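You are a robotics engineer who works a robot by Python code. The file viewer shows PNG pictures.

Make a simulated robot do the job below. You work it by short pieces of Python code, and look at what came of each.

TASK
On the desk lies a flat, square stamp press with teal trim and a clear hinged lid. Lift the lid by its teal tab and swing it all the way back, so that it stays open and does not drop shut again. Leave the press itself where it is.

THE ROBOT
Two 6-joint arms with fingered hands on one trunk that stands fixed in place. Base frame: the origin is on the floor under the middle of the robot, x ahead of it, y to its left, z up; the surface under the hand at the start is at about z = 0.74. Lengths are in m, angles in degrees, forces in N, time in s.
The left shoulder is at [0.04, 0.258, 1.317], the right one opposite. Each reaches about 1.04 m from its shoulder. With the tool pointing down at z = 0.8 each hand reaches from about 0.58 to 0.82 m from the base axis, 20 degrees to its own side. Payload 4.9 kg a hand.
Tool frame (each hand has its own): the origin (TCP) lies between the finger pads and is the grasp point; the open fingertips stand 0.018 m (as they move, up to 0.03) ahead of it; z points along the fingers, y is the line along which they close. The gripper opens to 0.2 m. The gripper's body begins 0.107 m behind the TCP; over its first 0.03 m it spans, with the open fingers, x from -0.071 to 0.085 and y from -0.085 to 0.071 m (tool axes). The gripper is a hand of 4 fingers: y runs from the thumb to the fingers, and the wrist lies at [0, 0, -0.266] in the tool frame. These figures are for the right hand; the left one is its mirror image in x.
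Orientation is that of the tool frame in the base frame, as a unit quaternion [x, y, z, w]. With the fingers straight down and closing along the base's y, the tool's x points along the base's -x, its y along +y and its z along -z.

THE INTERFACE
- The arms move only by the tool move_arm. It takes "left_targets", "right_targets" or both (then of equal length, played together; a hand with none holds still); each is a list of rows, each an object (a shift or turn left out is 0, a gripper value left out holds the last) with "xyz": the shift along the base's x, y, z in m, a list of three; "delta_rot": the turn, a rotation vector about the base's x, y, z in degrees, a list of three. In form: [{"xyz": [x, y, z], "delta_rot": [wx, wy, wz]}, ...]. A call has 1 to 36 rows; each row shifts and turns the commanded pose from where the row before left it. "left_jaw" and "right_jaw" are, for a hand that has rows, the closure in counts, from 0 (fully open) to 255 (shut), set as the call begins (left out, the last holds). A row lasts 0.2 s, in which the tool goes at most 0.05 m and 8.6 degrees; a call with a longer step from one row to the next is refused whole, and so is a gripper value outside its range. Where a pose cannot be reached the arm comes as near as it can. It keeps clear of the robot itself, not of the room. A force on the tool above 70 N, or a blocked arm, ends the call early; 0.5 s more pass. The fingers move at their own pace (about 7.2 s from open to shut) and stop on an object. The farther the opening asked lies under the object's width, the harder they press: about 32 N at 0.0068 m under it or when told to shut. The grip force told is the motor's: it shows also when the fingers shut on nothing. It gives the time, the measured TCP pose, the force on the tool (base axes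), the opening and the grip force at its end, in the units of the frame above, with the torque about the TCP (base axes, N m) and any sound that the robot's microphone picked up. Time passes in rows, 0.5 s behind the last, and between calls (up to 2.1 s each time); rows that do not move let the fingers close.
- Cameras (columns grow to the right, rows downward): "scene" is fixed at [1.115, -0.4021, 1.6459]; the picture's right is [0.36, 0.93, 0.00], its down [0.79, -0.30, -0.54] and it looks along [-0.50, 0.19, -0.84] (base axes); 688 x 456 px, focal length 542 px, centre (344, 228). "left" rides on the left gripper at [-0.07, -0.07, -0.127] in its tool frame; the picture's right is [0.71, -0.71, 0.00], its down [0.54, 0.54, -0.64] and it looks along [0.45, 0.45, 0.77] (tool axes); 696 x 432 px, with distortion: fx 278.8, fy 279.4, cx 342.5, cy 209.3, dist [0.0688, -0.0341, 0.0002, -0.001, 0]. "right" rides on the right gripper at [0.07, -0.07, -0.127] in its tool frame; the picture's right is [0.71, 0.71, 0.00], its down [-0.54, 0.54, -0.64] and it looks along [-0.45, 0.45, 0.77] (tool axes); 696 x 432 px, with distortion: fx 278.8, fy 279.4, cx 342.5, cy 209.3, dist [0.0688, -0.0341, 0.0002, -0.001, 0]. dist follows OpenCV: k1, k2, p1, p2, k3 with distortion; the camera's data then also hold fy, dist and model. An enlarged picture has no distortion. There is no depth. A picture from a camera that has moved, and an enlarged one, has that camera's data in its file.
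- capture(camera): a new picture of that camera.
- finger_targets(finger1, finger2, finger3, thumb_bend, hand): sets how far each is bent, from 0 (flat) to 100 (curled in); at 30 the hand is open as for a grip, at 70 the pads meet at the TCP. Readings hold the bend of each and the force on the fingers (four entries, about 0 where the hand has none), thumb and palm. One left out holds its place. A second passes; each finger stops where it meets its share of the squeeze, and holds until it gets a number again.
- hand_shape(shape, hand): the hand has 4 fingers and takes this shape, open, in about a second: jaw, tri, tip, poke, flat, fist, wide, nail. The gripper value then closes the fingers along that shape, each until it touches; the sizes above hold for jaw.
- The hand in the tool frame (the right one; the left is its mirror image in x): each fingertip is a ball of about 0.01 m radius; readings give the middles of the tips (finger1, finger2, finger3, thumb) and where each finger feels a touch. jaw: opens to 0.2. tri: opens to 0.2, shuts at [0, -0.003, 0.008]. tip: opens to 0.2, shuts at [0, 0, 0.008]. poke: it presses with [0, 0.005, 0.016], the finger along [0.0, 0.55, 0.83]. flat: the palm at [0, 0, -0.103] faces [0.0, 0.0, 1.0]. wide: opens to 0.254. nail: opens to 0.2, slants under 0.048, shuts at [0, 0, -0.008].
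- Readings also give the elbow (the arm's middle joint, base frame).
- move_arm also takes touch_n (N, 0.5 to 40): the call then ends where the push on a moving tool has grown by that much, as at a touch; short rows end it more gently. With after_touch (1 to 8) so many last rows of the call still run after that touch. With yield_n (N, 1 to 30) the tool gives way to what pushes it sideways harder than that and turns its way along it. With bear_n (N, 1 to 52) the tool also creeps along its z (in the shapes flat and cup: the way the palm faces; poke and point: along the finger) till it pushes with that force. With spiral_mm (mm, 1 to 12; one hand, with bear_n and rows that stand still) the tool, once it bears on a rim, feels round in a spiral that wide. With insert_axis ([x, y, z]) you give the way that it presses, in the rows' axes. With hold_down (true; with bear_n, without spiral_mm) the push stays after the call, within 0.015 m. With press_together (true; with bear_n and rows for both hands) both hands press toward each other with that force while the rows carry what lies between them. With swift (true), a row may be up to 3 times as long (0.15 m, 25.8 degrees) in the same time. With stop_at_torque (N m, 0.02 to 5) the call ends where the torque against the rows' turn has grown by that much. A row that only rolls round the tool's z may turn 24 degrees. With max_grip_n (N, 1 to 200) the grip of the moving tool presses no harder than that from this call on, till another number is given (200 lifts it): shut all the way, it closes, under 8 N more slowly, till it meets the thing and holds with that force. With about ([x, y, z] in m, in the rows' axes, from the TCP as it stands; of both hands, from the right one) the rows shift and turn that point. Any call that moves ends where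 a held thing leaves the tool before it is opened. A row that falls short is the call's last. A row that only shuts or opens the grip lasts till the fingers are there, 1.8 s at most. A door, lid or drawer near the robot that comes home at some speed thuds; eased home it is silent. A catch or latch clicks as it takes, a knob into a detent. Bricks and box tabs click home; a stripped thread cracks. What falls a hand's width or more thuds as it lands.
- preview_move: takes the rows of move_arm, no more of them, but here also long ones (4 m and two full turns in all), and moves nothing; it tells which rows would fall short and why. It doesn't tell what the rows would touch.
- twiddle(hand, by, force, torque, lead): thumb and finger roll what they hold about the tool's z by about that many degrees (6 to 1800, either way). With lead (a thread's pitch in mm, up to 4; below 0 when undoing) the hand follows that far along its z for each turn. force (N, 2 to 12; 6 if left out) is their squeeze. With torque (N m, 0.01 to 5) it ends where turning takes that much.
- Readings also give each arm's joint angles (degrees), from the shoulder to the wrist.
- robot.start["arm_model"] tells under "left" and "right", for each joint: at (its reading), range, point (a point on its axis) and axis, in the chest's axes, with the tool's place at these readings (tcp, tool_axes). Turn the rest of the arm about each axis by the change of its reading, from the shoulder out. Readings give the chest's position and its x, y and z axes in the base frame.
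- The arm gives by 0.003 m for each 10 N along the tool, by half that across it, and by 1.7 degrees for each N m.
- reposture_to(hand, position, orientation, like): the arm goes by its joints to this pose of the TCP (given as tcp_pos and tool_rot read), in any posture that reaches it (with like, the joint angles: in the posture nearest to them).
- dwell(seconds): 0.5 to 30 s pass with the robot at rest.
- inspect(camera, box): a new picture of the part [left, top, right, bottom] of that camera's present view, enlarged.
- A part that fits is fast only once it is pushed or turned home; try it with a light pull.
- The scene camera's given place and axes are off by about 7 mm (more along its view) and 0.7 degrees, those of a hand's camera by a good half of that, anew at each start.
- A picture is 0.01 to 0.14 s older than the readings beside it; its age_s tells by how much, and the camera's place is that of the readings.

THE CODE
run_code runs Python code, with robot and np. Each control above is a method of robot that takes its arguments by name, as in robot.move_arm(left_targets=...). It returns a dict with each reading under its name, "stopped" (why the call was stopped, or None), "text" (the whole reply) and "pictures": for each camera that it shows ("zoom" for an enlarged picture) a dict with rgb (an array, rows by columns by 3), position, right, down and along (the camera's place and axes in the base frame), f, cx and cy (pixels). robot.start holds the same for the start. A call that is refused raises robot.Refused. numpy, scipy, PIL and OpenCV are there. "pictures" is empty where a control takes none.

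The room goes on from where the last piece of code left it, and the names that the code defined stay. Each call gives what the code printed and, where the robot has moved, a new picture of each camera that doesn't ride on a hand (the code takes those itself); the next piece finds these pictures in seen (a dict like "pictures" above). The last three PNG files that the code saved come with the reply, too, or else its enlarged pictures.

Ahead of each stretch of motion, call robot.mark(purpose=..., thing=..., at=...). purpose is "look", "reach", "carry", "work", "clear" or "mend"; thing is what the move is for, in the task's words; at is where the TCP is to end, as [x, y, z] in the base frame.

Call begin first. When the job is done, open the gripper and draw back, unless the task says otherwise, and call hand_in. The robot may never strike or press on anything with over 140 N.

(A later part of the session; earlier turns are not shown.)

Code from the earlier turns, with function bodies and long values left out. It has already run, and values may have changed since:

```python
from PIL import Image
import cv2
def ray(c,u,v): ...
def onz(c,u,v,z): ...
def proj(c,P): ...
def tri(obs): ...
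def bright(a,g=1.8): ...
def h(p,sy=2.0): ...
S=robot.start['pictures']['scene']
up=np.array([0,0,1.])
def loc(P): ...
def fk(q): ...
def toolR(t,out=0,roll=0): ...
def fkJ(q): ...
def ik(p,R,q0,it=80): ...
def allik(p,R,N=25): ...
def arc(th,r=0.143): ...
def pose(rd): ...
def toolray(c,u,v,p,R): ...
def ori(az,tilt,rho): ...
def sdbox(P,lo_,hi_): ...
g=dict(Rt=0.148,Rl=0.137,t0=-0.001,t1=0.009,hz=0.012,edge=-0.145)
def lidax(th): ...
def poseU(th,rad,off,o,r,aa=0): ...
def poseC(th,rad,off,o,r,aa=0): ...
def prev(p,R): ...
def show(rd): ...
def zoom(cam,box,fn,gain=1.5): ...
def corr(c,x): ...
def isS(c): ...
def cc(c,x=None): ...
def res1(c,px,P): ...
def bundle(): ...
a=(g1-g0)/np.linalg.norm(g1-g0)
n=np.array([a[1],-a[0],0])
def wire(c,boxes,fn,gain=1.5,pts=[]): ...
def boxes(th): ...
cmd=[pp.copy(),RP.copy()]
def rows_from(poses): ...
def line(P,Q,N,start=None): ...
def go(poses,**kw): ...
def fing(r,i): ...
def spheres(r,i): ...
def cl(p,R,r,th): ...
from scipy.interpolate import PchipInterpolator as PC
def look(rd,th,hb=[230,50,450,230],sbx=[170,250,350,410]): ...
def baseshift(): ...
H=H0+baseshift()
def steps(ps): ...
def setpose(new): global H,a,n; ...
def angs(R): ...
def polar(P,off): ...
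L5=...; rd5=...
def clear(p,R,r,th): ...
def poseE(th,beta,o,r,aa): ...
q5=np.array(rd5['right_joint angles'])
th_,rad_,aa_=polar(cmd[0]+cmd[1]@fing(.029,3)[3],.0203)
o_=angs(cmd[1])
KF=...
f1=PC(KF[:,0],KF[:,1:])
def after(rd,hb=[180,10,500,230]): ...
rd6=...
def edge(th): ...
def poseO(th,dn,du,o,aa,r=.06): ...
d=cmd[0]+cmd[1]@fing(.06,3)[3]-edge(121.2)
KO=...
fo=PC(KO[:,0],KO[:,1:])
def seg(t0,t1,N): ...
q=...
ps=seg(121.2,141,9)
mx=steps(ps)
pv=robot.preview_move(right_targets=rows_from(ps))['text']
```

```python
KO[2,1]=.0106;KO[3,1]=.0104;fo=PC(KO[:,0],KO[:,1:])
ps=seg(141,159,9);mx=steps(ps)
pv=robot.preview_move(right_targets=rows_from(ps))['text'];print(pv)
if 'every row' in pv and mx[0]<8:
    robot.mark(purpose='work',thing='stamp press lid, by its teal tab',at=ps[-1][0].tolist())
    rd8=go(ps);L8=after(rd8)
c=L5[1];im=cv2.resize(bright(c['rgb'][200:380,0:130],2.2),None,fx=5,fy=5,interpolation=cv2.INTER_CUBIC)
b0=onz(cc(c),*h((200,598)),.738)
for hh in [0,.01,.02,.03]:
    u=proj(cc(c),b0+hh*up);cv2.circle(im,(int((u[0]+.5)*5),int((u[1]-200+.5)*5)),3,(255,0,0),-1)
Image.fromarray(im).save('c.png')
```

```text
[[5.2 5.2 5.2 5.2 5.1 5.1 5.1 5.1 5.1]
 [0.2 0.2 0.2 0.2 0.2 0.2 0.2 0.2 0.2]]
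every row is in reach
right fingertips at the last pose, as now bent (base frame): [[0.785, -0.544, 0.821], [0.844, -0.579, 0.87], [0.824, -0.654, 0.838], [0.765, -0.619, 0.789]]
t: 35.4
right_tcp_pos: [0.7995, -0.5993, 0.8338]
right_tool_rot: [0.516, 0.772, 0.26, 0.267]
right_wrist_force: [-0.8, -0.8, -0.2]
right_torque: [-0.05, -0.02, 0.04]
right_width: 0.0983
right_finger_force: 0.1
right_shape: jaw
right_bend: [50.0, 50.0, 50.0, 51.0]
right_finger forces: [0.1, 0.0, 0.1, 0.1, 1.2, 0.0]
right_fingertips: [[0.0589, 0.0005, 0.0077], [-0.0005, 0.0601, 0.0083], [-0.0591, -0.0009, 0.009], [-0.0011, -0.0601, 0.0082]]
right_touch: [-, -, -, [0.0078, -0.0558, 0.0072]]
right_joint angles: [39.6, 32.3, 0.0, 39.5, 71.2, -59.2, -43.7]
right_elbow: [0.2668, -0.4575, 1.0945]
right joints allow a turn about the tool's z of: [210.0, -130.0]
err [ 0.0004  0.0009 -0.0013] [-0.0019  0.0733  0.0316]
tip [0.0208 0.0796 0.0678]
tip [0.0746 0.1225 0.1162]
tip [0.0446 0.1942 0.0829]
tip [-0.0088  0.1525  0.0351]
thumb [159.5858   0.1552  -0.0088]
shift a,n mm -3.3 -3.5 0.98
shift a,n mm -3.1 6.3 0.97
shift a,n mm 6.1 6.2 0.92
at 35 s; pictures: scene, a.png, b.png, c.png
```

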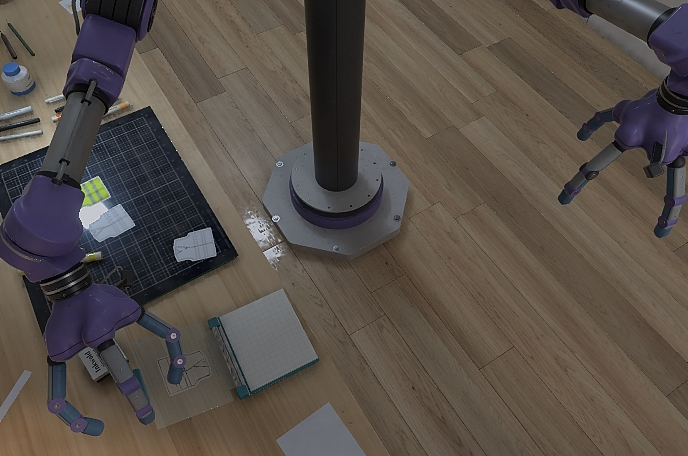

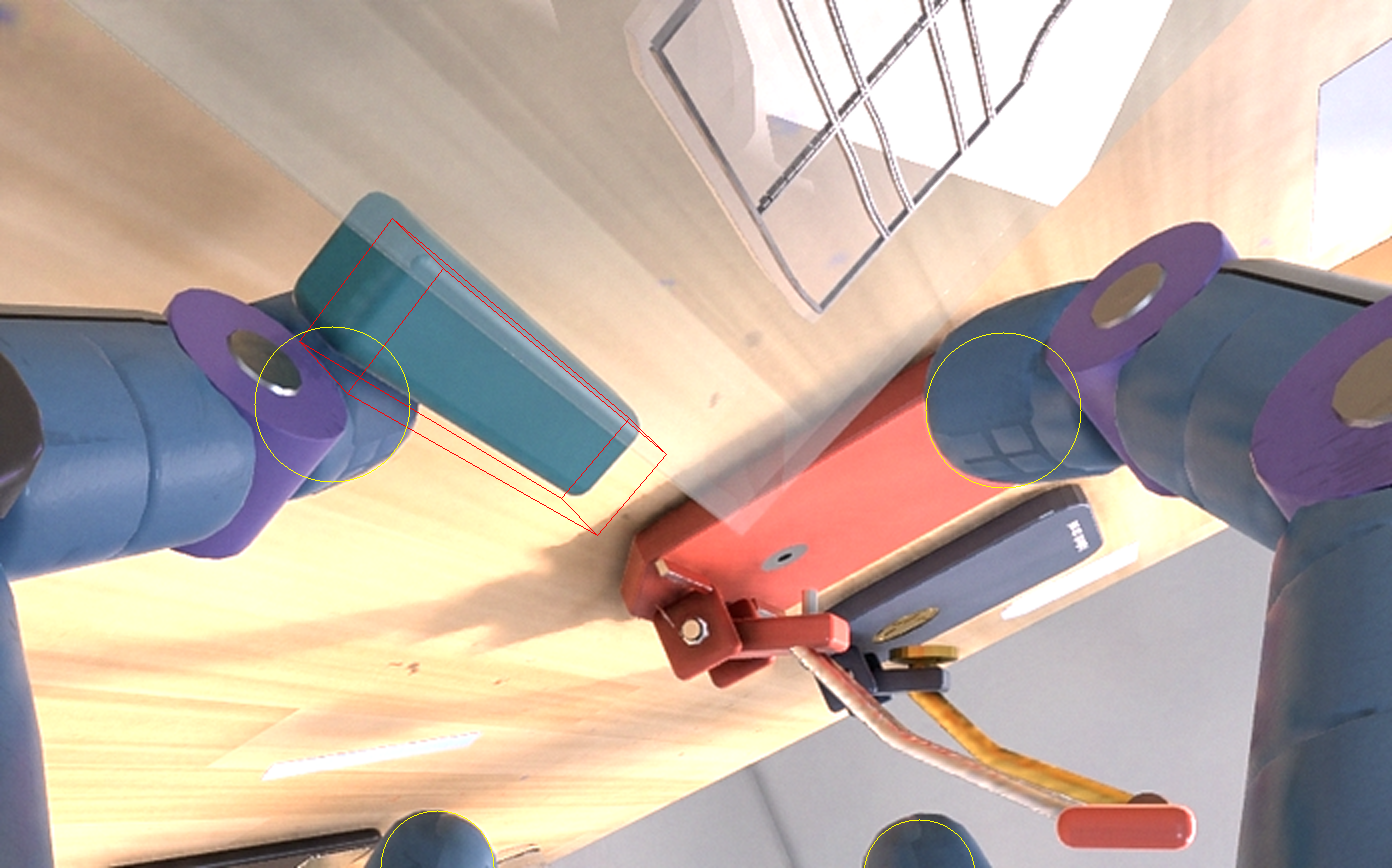

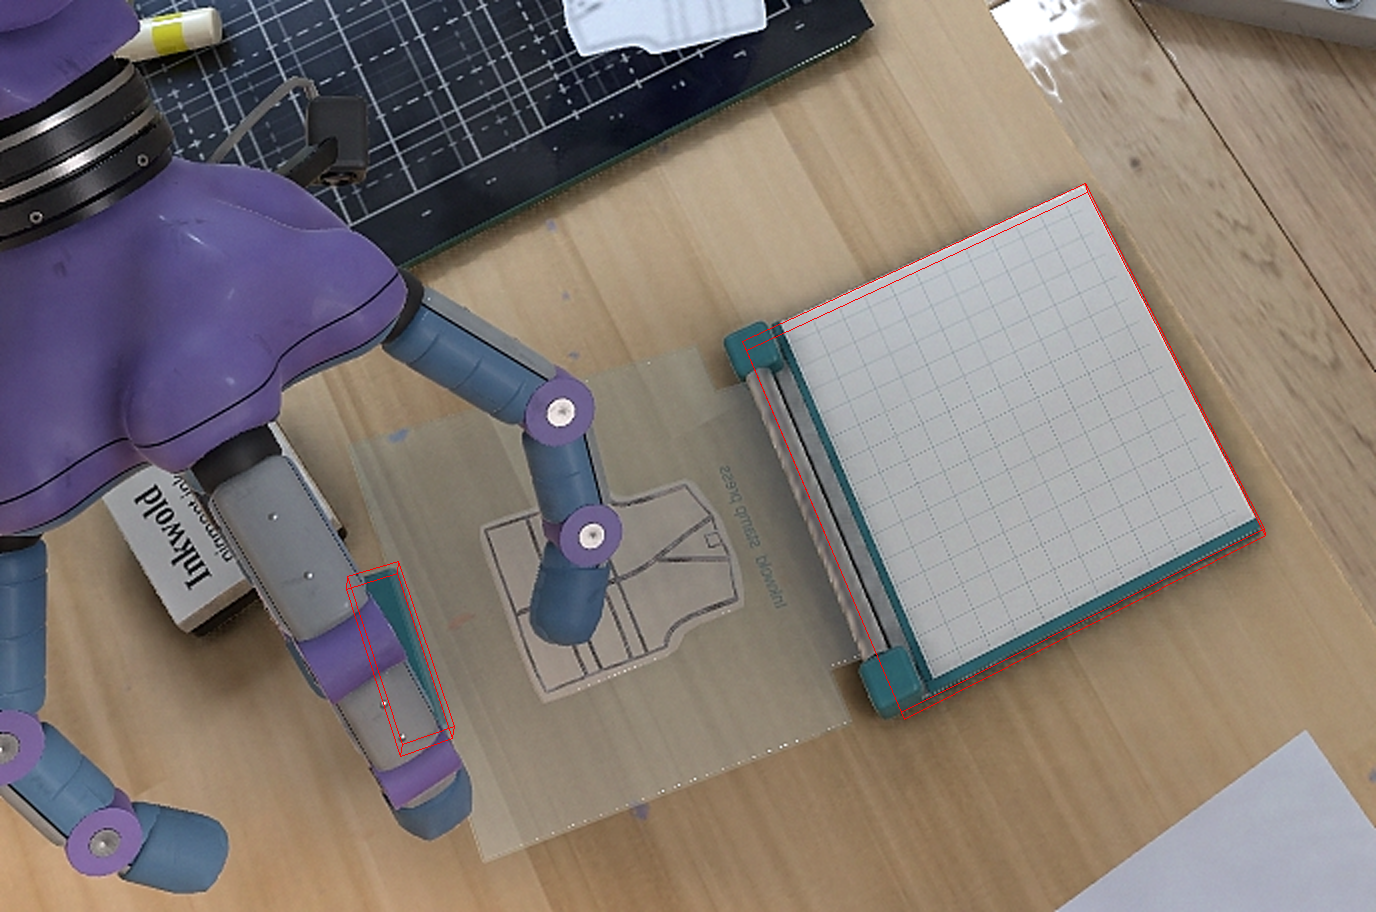

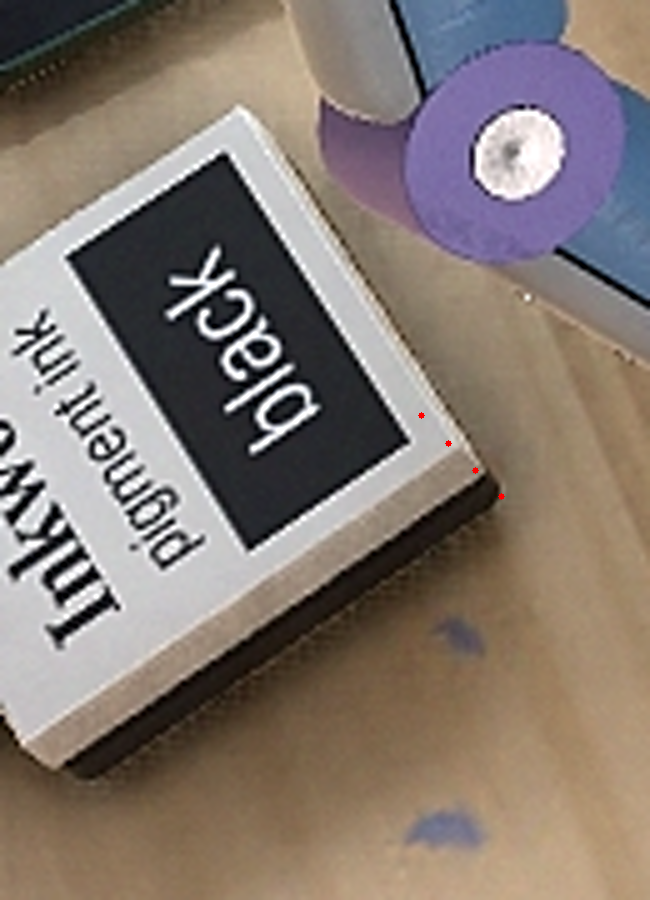

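```python
b=loc(cmd[0]+cmd[1]@fing(.06,3)[3]);E_=np.array([b[1]-.0097,b[2]+.0025]);Rr_=np.linalg.norm(E_);d0=np.arctan2(E_[1],E_[0]);d1=np.arcsin(.0048/Rr_);o_=np.array(angs(cmd[1]));print(b,Rr_,o_)
def poseB(bn,bu,o):
    R=ori(*o);return H+b[0]*a+bn*n+bu*up-R@fing(.06,3)[3],R
ps=[];oe=np.array([-3,45,78.])
for k in range(1,12):
    s_=np.sin(k/11*np.pi/2)**1.3;dd=d0+(d1-d0)*s_;rr=Rr_-.0005*s_
    bn,bu=rr*np.cos(dd)+.0097,rr*np.sin(dd)-.0025;ps.append(poseB(bn,bu,o_+(oe-o_)*s_))
for dn in [.0007,.0015,.0025,.004,.006,.008]: ps.append(poseB(bn+dn,bu,oe))
print(cl(*ps[10],.06,174));print(cl(*ps[-1],.06,180));mx=steps(ps)
pv=robot.preview_move(right_targets=rows_from(ps))['text'];print(pv)
if 'every row' in pv and mx[0]<8:
    robot.mark(purpose='work',thing='stamp press lid, by its teal tab',at=ps[-1][0].tolist())
    rd9=go(ps);L9=look(rd9,180,hb=[180,10,500,230],sbx=[70,250,330,440]);baseshift()
```

```text
[-0.0096  0.1523  0.0364] 0.14777988189785532 [-3.     43.8083 77.981 ]
U [43.3, 9.4, 35.2] C [-0.9, 12.5, 3.0, 10.5] f2 58 f3 54 cam 67 palm 43
U [44.5, 18.0, 35.2] C [7.2, 18.9, 3.0, 10.5] f2 72 f3 54 cam 63 palm 53
[[2.7 3.8 4.3 4.4 4.3 4.  3.5 2.9 2.1 1.3 0.4 0.7 0.8 1.  1.5 2.  2. ]
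 [0.1 0.1 0.2 0.2 0.2 0.1 0.1 0.1 0.1 0.  0.  0.  0.  0.  0.  0.  0. ]]
every row is in reach
right fingertips at the last pose, as now bent (base frame): [[0.786, -0.556, 0.787], [0.844, -0.592, 0.837], [0.824, -0.667, 0.805], [0.767, -0.631, 0.754]]
t: 39.1
right_tcp_pos: [0.7987, -0.612, 0.8009]
right_tool_rot: [0.514, 0.768, 0.267, 0.272]
right_wrist_force: [0.6, -0.3, 1.0]
right_torque: [0.0, -0.03, -0.03]
right_width: 0.1006
right_finger_force: 0.0
right_shape: jaw
right_bend: [50.0, 50.0, 50.0, 50.0]
right_finger forces: [0.0, 0.0, 0.0, 0.0, 0.1, 0.1]
right_fingertips: [[0.0589, 0.0005, 0.0077], [-0.0005, 0.0601, 0.0083], [-0.0591, -0.0009, 0.009], [0.0, -0.0603, 0.0077]]
right_joint angles: [45.9, 31.2, 0.0, 24.0, 75.4, -53.0, -58.6]
right_elbow: [0.292, -0.4512, 1.1201]
right joints allow a turn about the tool's z of: [230.0, -110.0]
err [-0.0011  0.0009 -0.0008] [0.1498 0.2047 0.0529]
tip [0.0186 0.092  0.0351]
tip [0.0715 0.1351 0.0843]
tip [0.0421 0.2067 0.0501]
tip [-0.0111  0.1638  0.0015]
shift a,n mm -3.5 -3.7 0.98
shift a,n mm -3.1 6.3 0.97
shift a,n mm 6.2 6.3 0.91
at 39 s; pictures: scene, a.png, b.png
```

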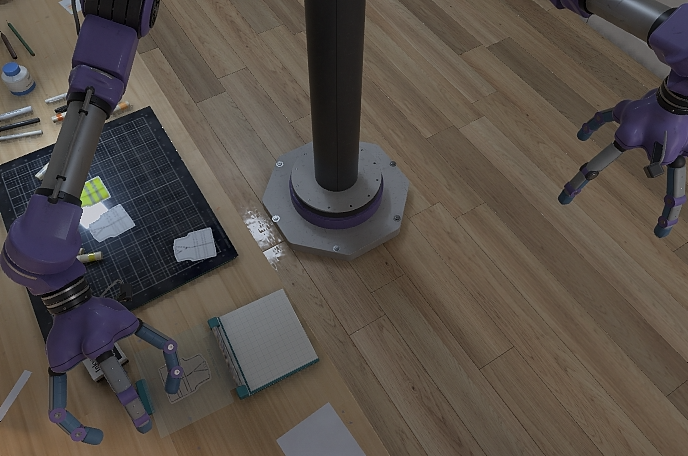

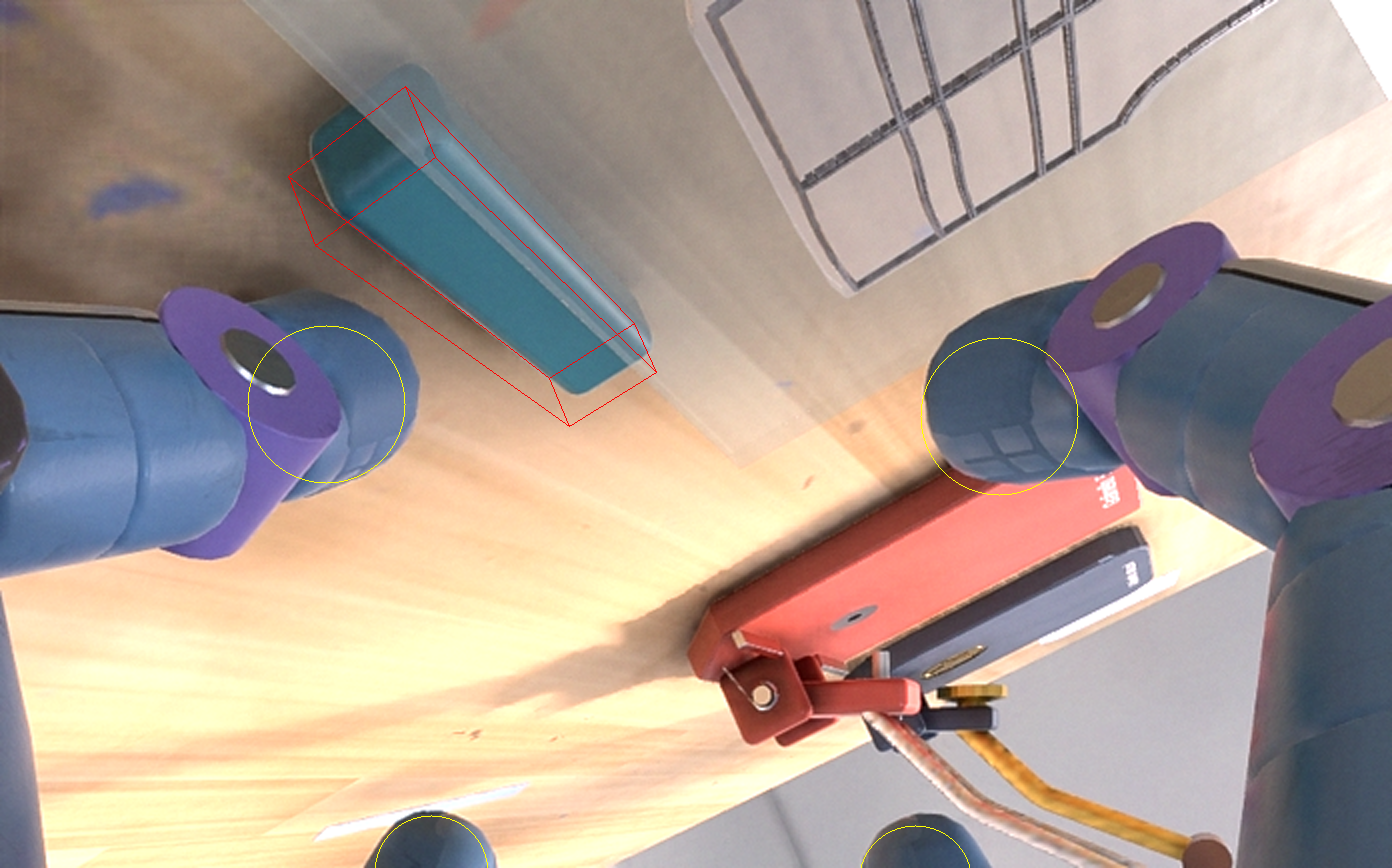

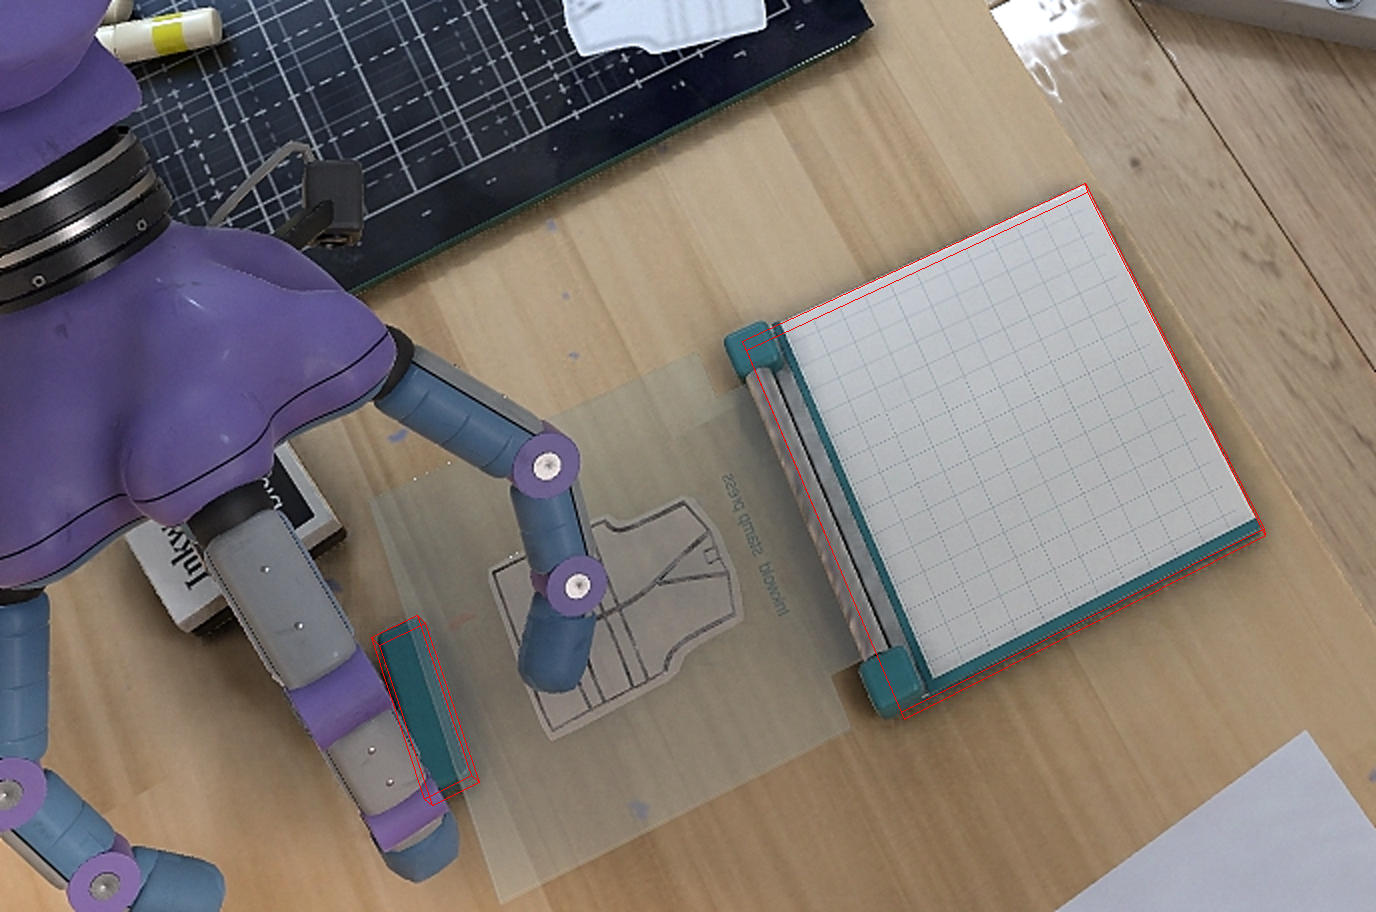

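```python
P0,Q0=cmd;ps=[]
for k in range(1,20):
    s_=k/19;ps.append((P0+up*0.19*np.sin(s_*np.pi/2)**1.15-a*0.15*(1-np.cos(s_*np.pi))/2,Q0))
mx=steps(ps)
print([min(min(v) for v in clear(p,R,min(.11,.06+.0139*.2*(k+2)),181).values()) for k,(p,R) in enumerate(ps)][:6])
pv=robot.preview_move(right_targets=rows_from(ps))['text'];print(pv)
if 'every row' in pv:
    robot.mark(purpose='clear',thing='stamp press lid',at=ps[-1][0].tolist())
    rd10=go(ps,right_jaw=0)
    baseshift();ZF=zoom('scene',[60,260,340,450],'a.png',1.8)
    d=np.abs(robot.capture(camera='scene')['pictures']['scene']['rgb'].astype(int)-S['rgb'].astype(int))
    Image.fromarray(np.clip(d*4,0,255).astype(np.uint8)).save('b.png')
```

```text
[[10.8 13.4 14.8 15.9 16.7 17.4 17.8 17.9 17.8 17.3 16.6 15.5 14.2 12.5
  10.6  8.5  6.2  3.8  1.3]
 [ 0.   0.   0.   0.   0.   0.   0.   0.   0.   0.   0.   0.   0.   0.
   0.   0.   0.   0.   0. ]]
[np.float64(10.0), np.float64(17.4), np.float64(27.3), np.float64(38.7), np.float64(42.7), np.float64(50.5)]
every row is in reach
right fingertips at the last pose, as now bent (base frame): [[0.638, -0.576, 0.977], [0.696, -0.611, 1.027], [0.676, -0.686, 0.994], [0.618, -0.651, 0.944]]
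t: 43.2
right_tcp_pos: [0.6514, -0.6318, 0.9906]
right_tool_rot: [0.514, 0.768, 0.267, 0.273]
right_wrist_force: [-0.6, -0.6, 0.1]
right_torque: [0.01, 0.0, 0.03]
right_width: 0.1994
right_finger_force: 0.1
right_shape: jaw
right_bend: [30.0, 30.0, 30.0, 29.0]
right_finger forces: [0.0, 0.0, 0.0, 0.0, 0.1, 0.0]
right_fingertips: [[0.1104, -0.0001, 0.0083], [-0.0001, 0.1097, 0.0087], [-0.1104, 0.0002, 0.0084], [0.0005, -0.1093, 0.0078]]
right_joint angles: [-0.1, 71.5, 0.0, 86.5, 99.3, -53.1, -17.5]
right_elbow: [0.0716, -0.6139, 1.1938]
right joints allow a turn about the tool's z of: [190.0, -150.0]
err [ 0.0003  0.0005 -0.0011] [0.0909 0.1167 0.0223]
tip [-0.1402  0.0428  0.2164]
tip [-0.0432  0.1232  0.308 ]
tip [-0.096   0.2567  0.2485]
tip [-0.1931  0.1758  0.1572]
shift a,n mm -3.4 -3.5 0.98
shift a,n mm -3.2 6.3 0.97
shift a,n mm 6.1 6.2 0.91
at 43 s; pictures: scene, a.png, b.png
```

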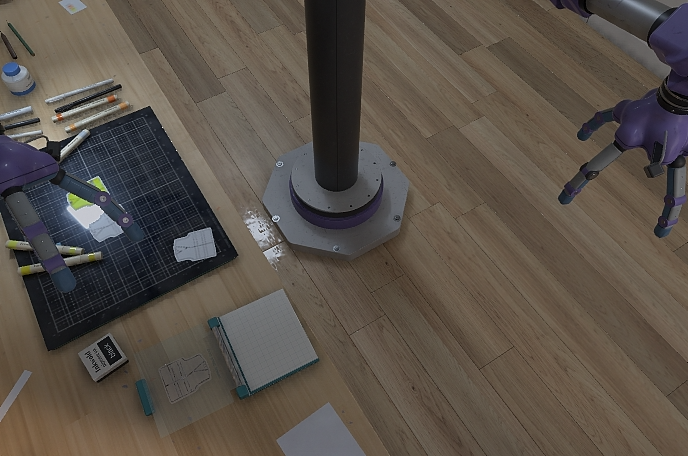

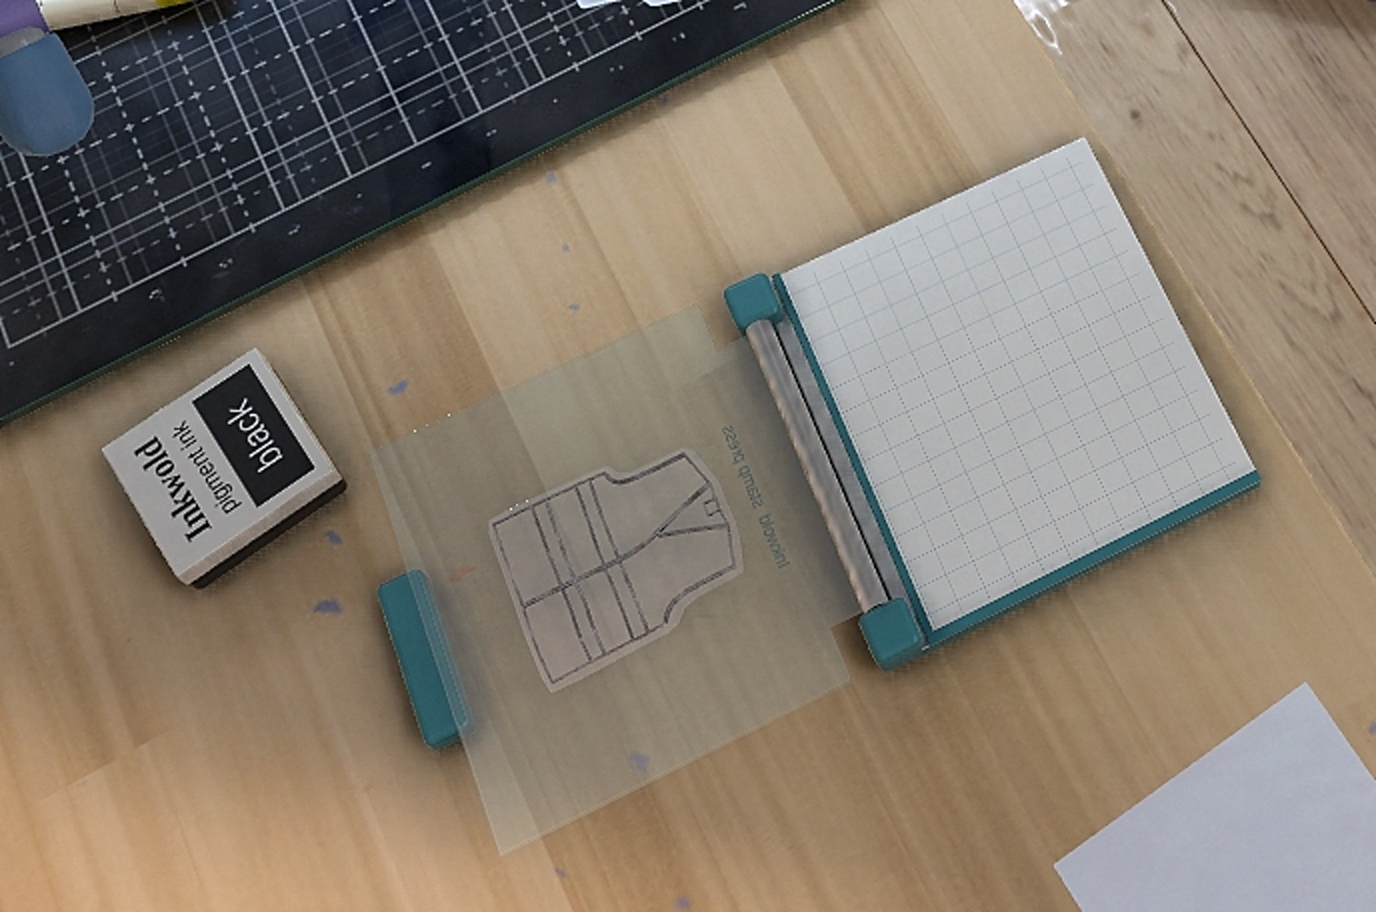

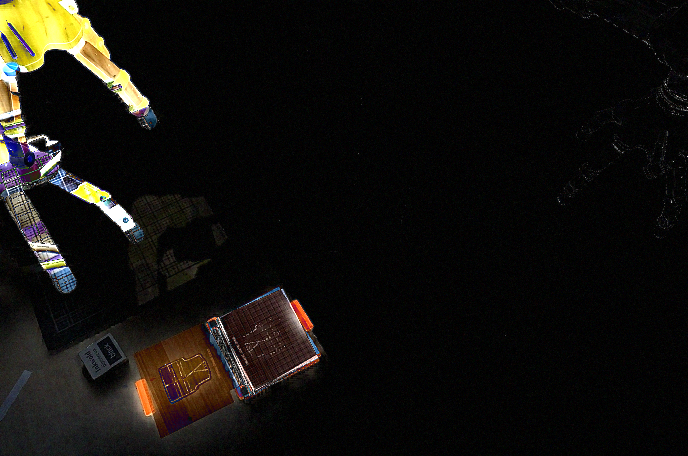

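Request:
hand_in()

```text
Handed in.
```

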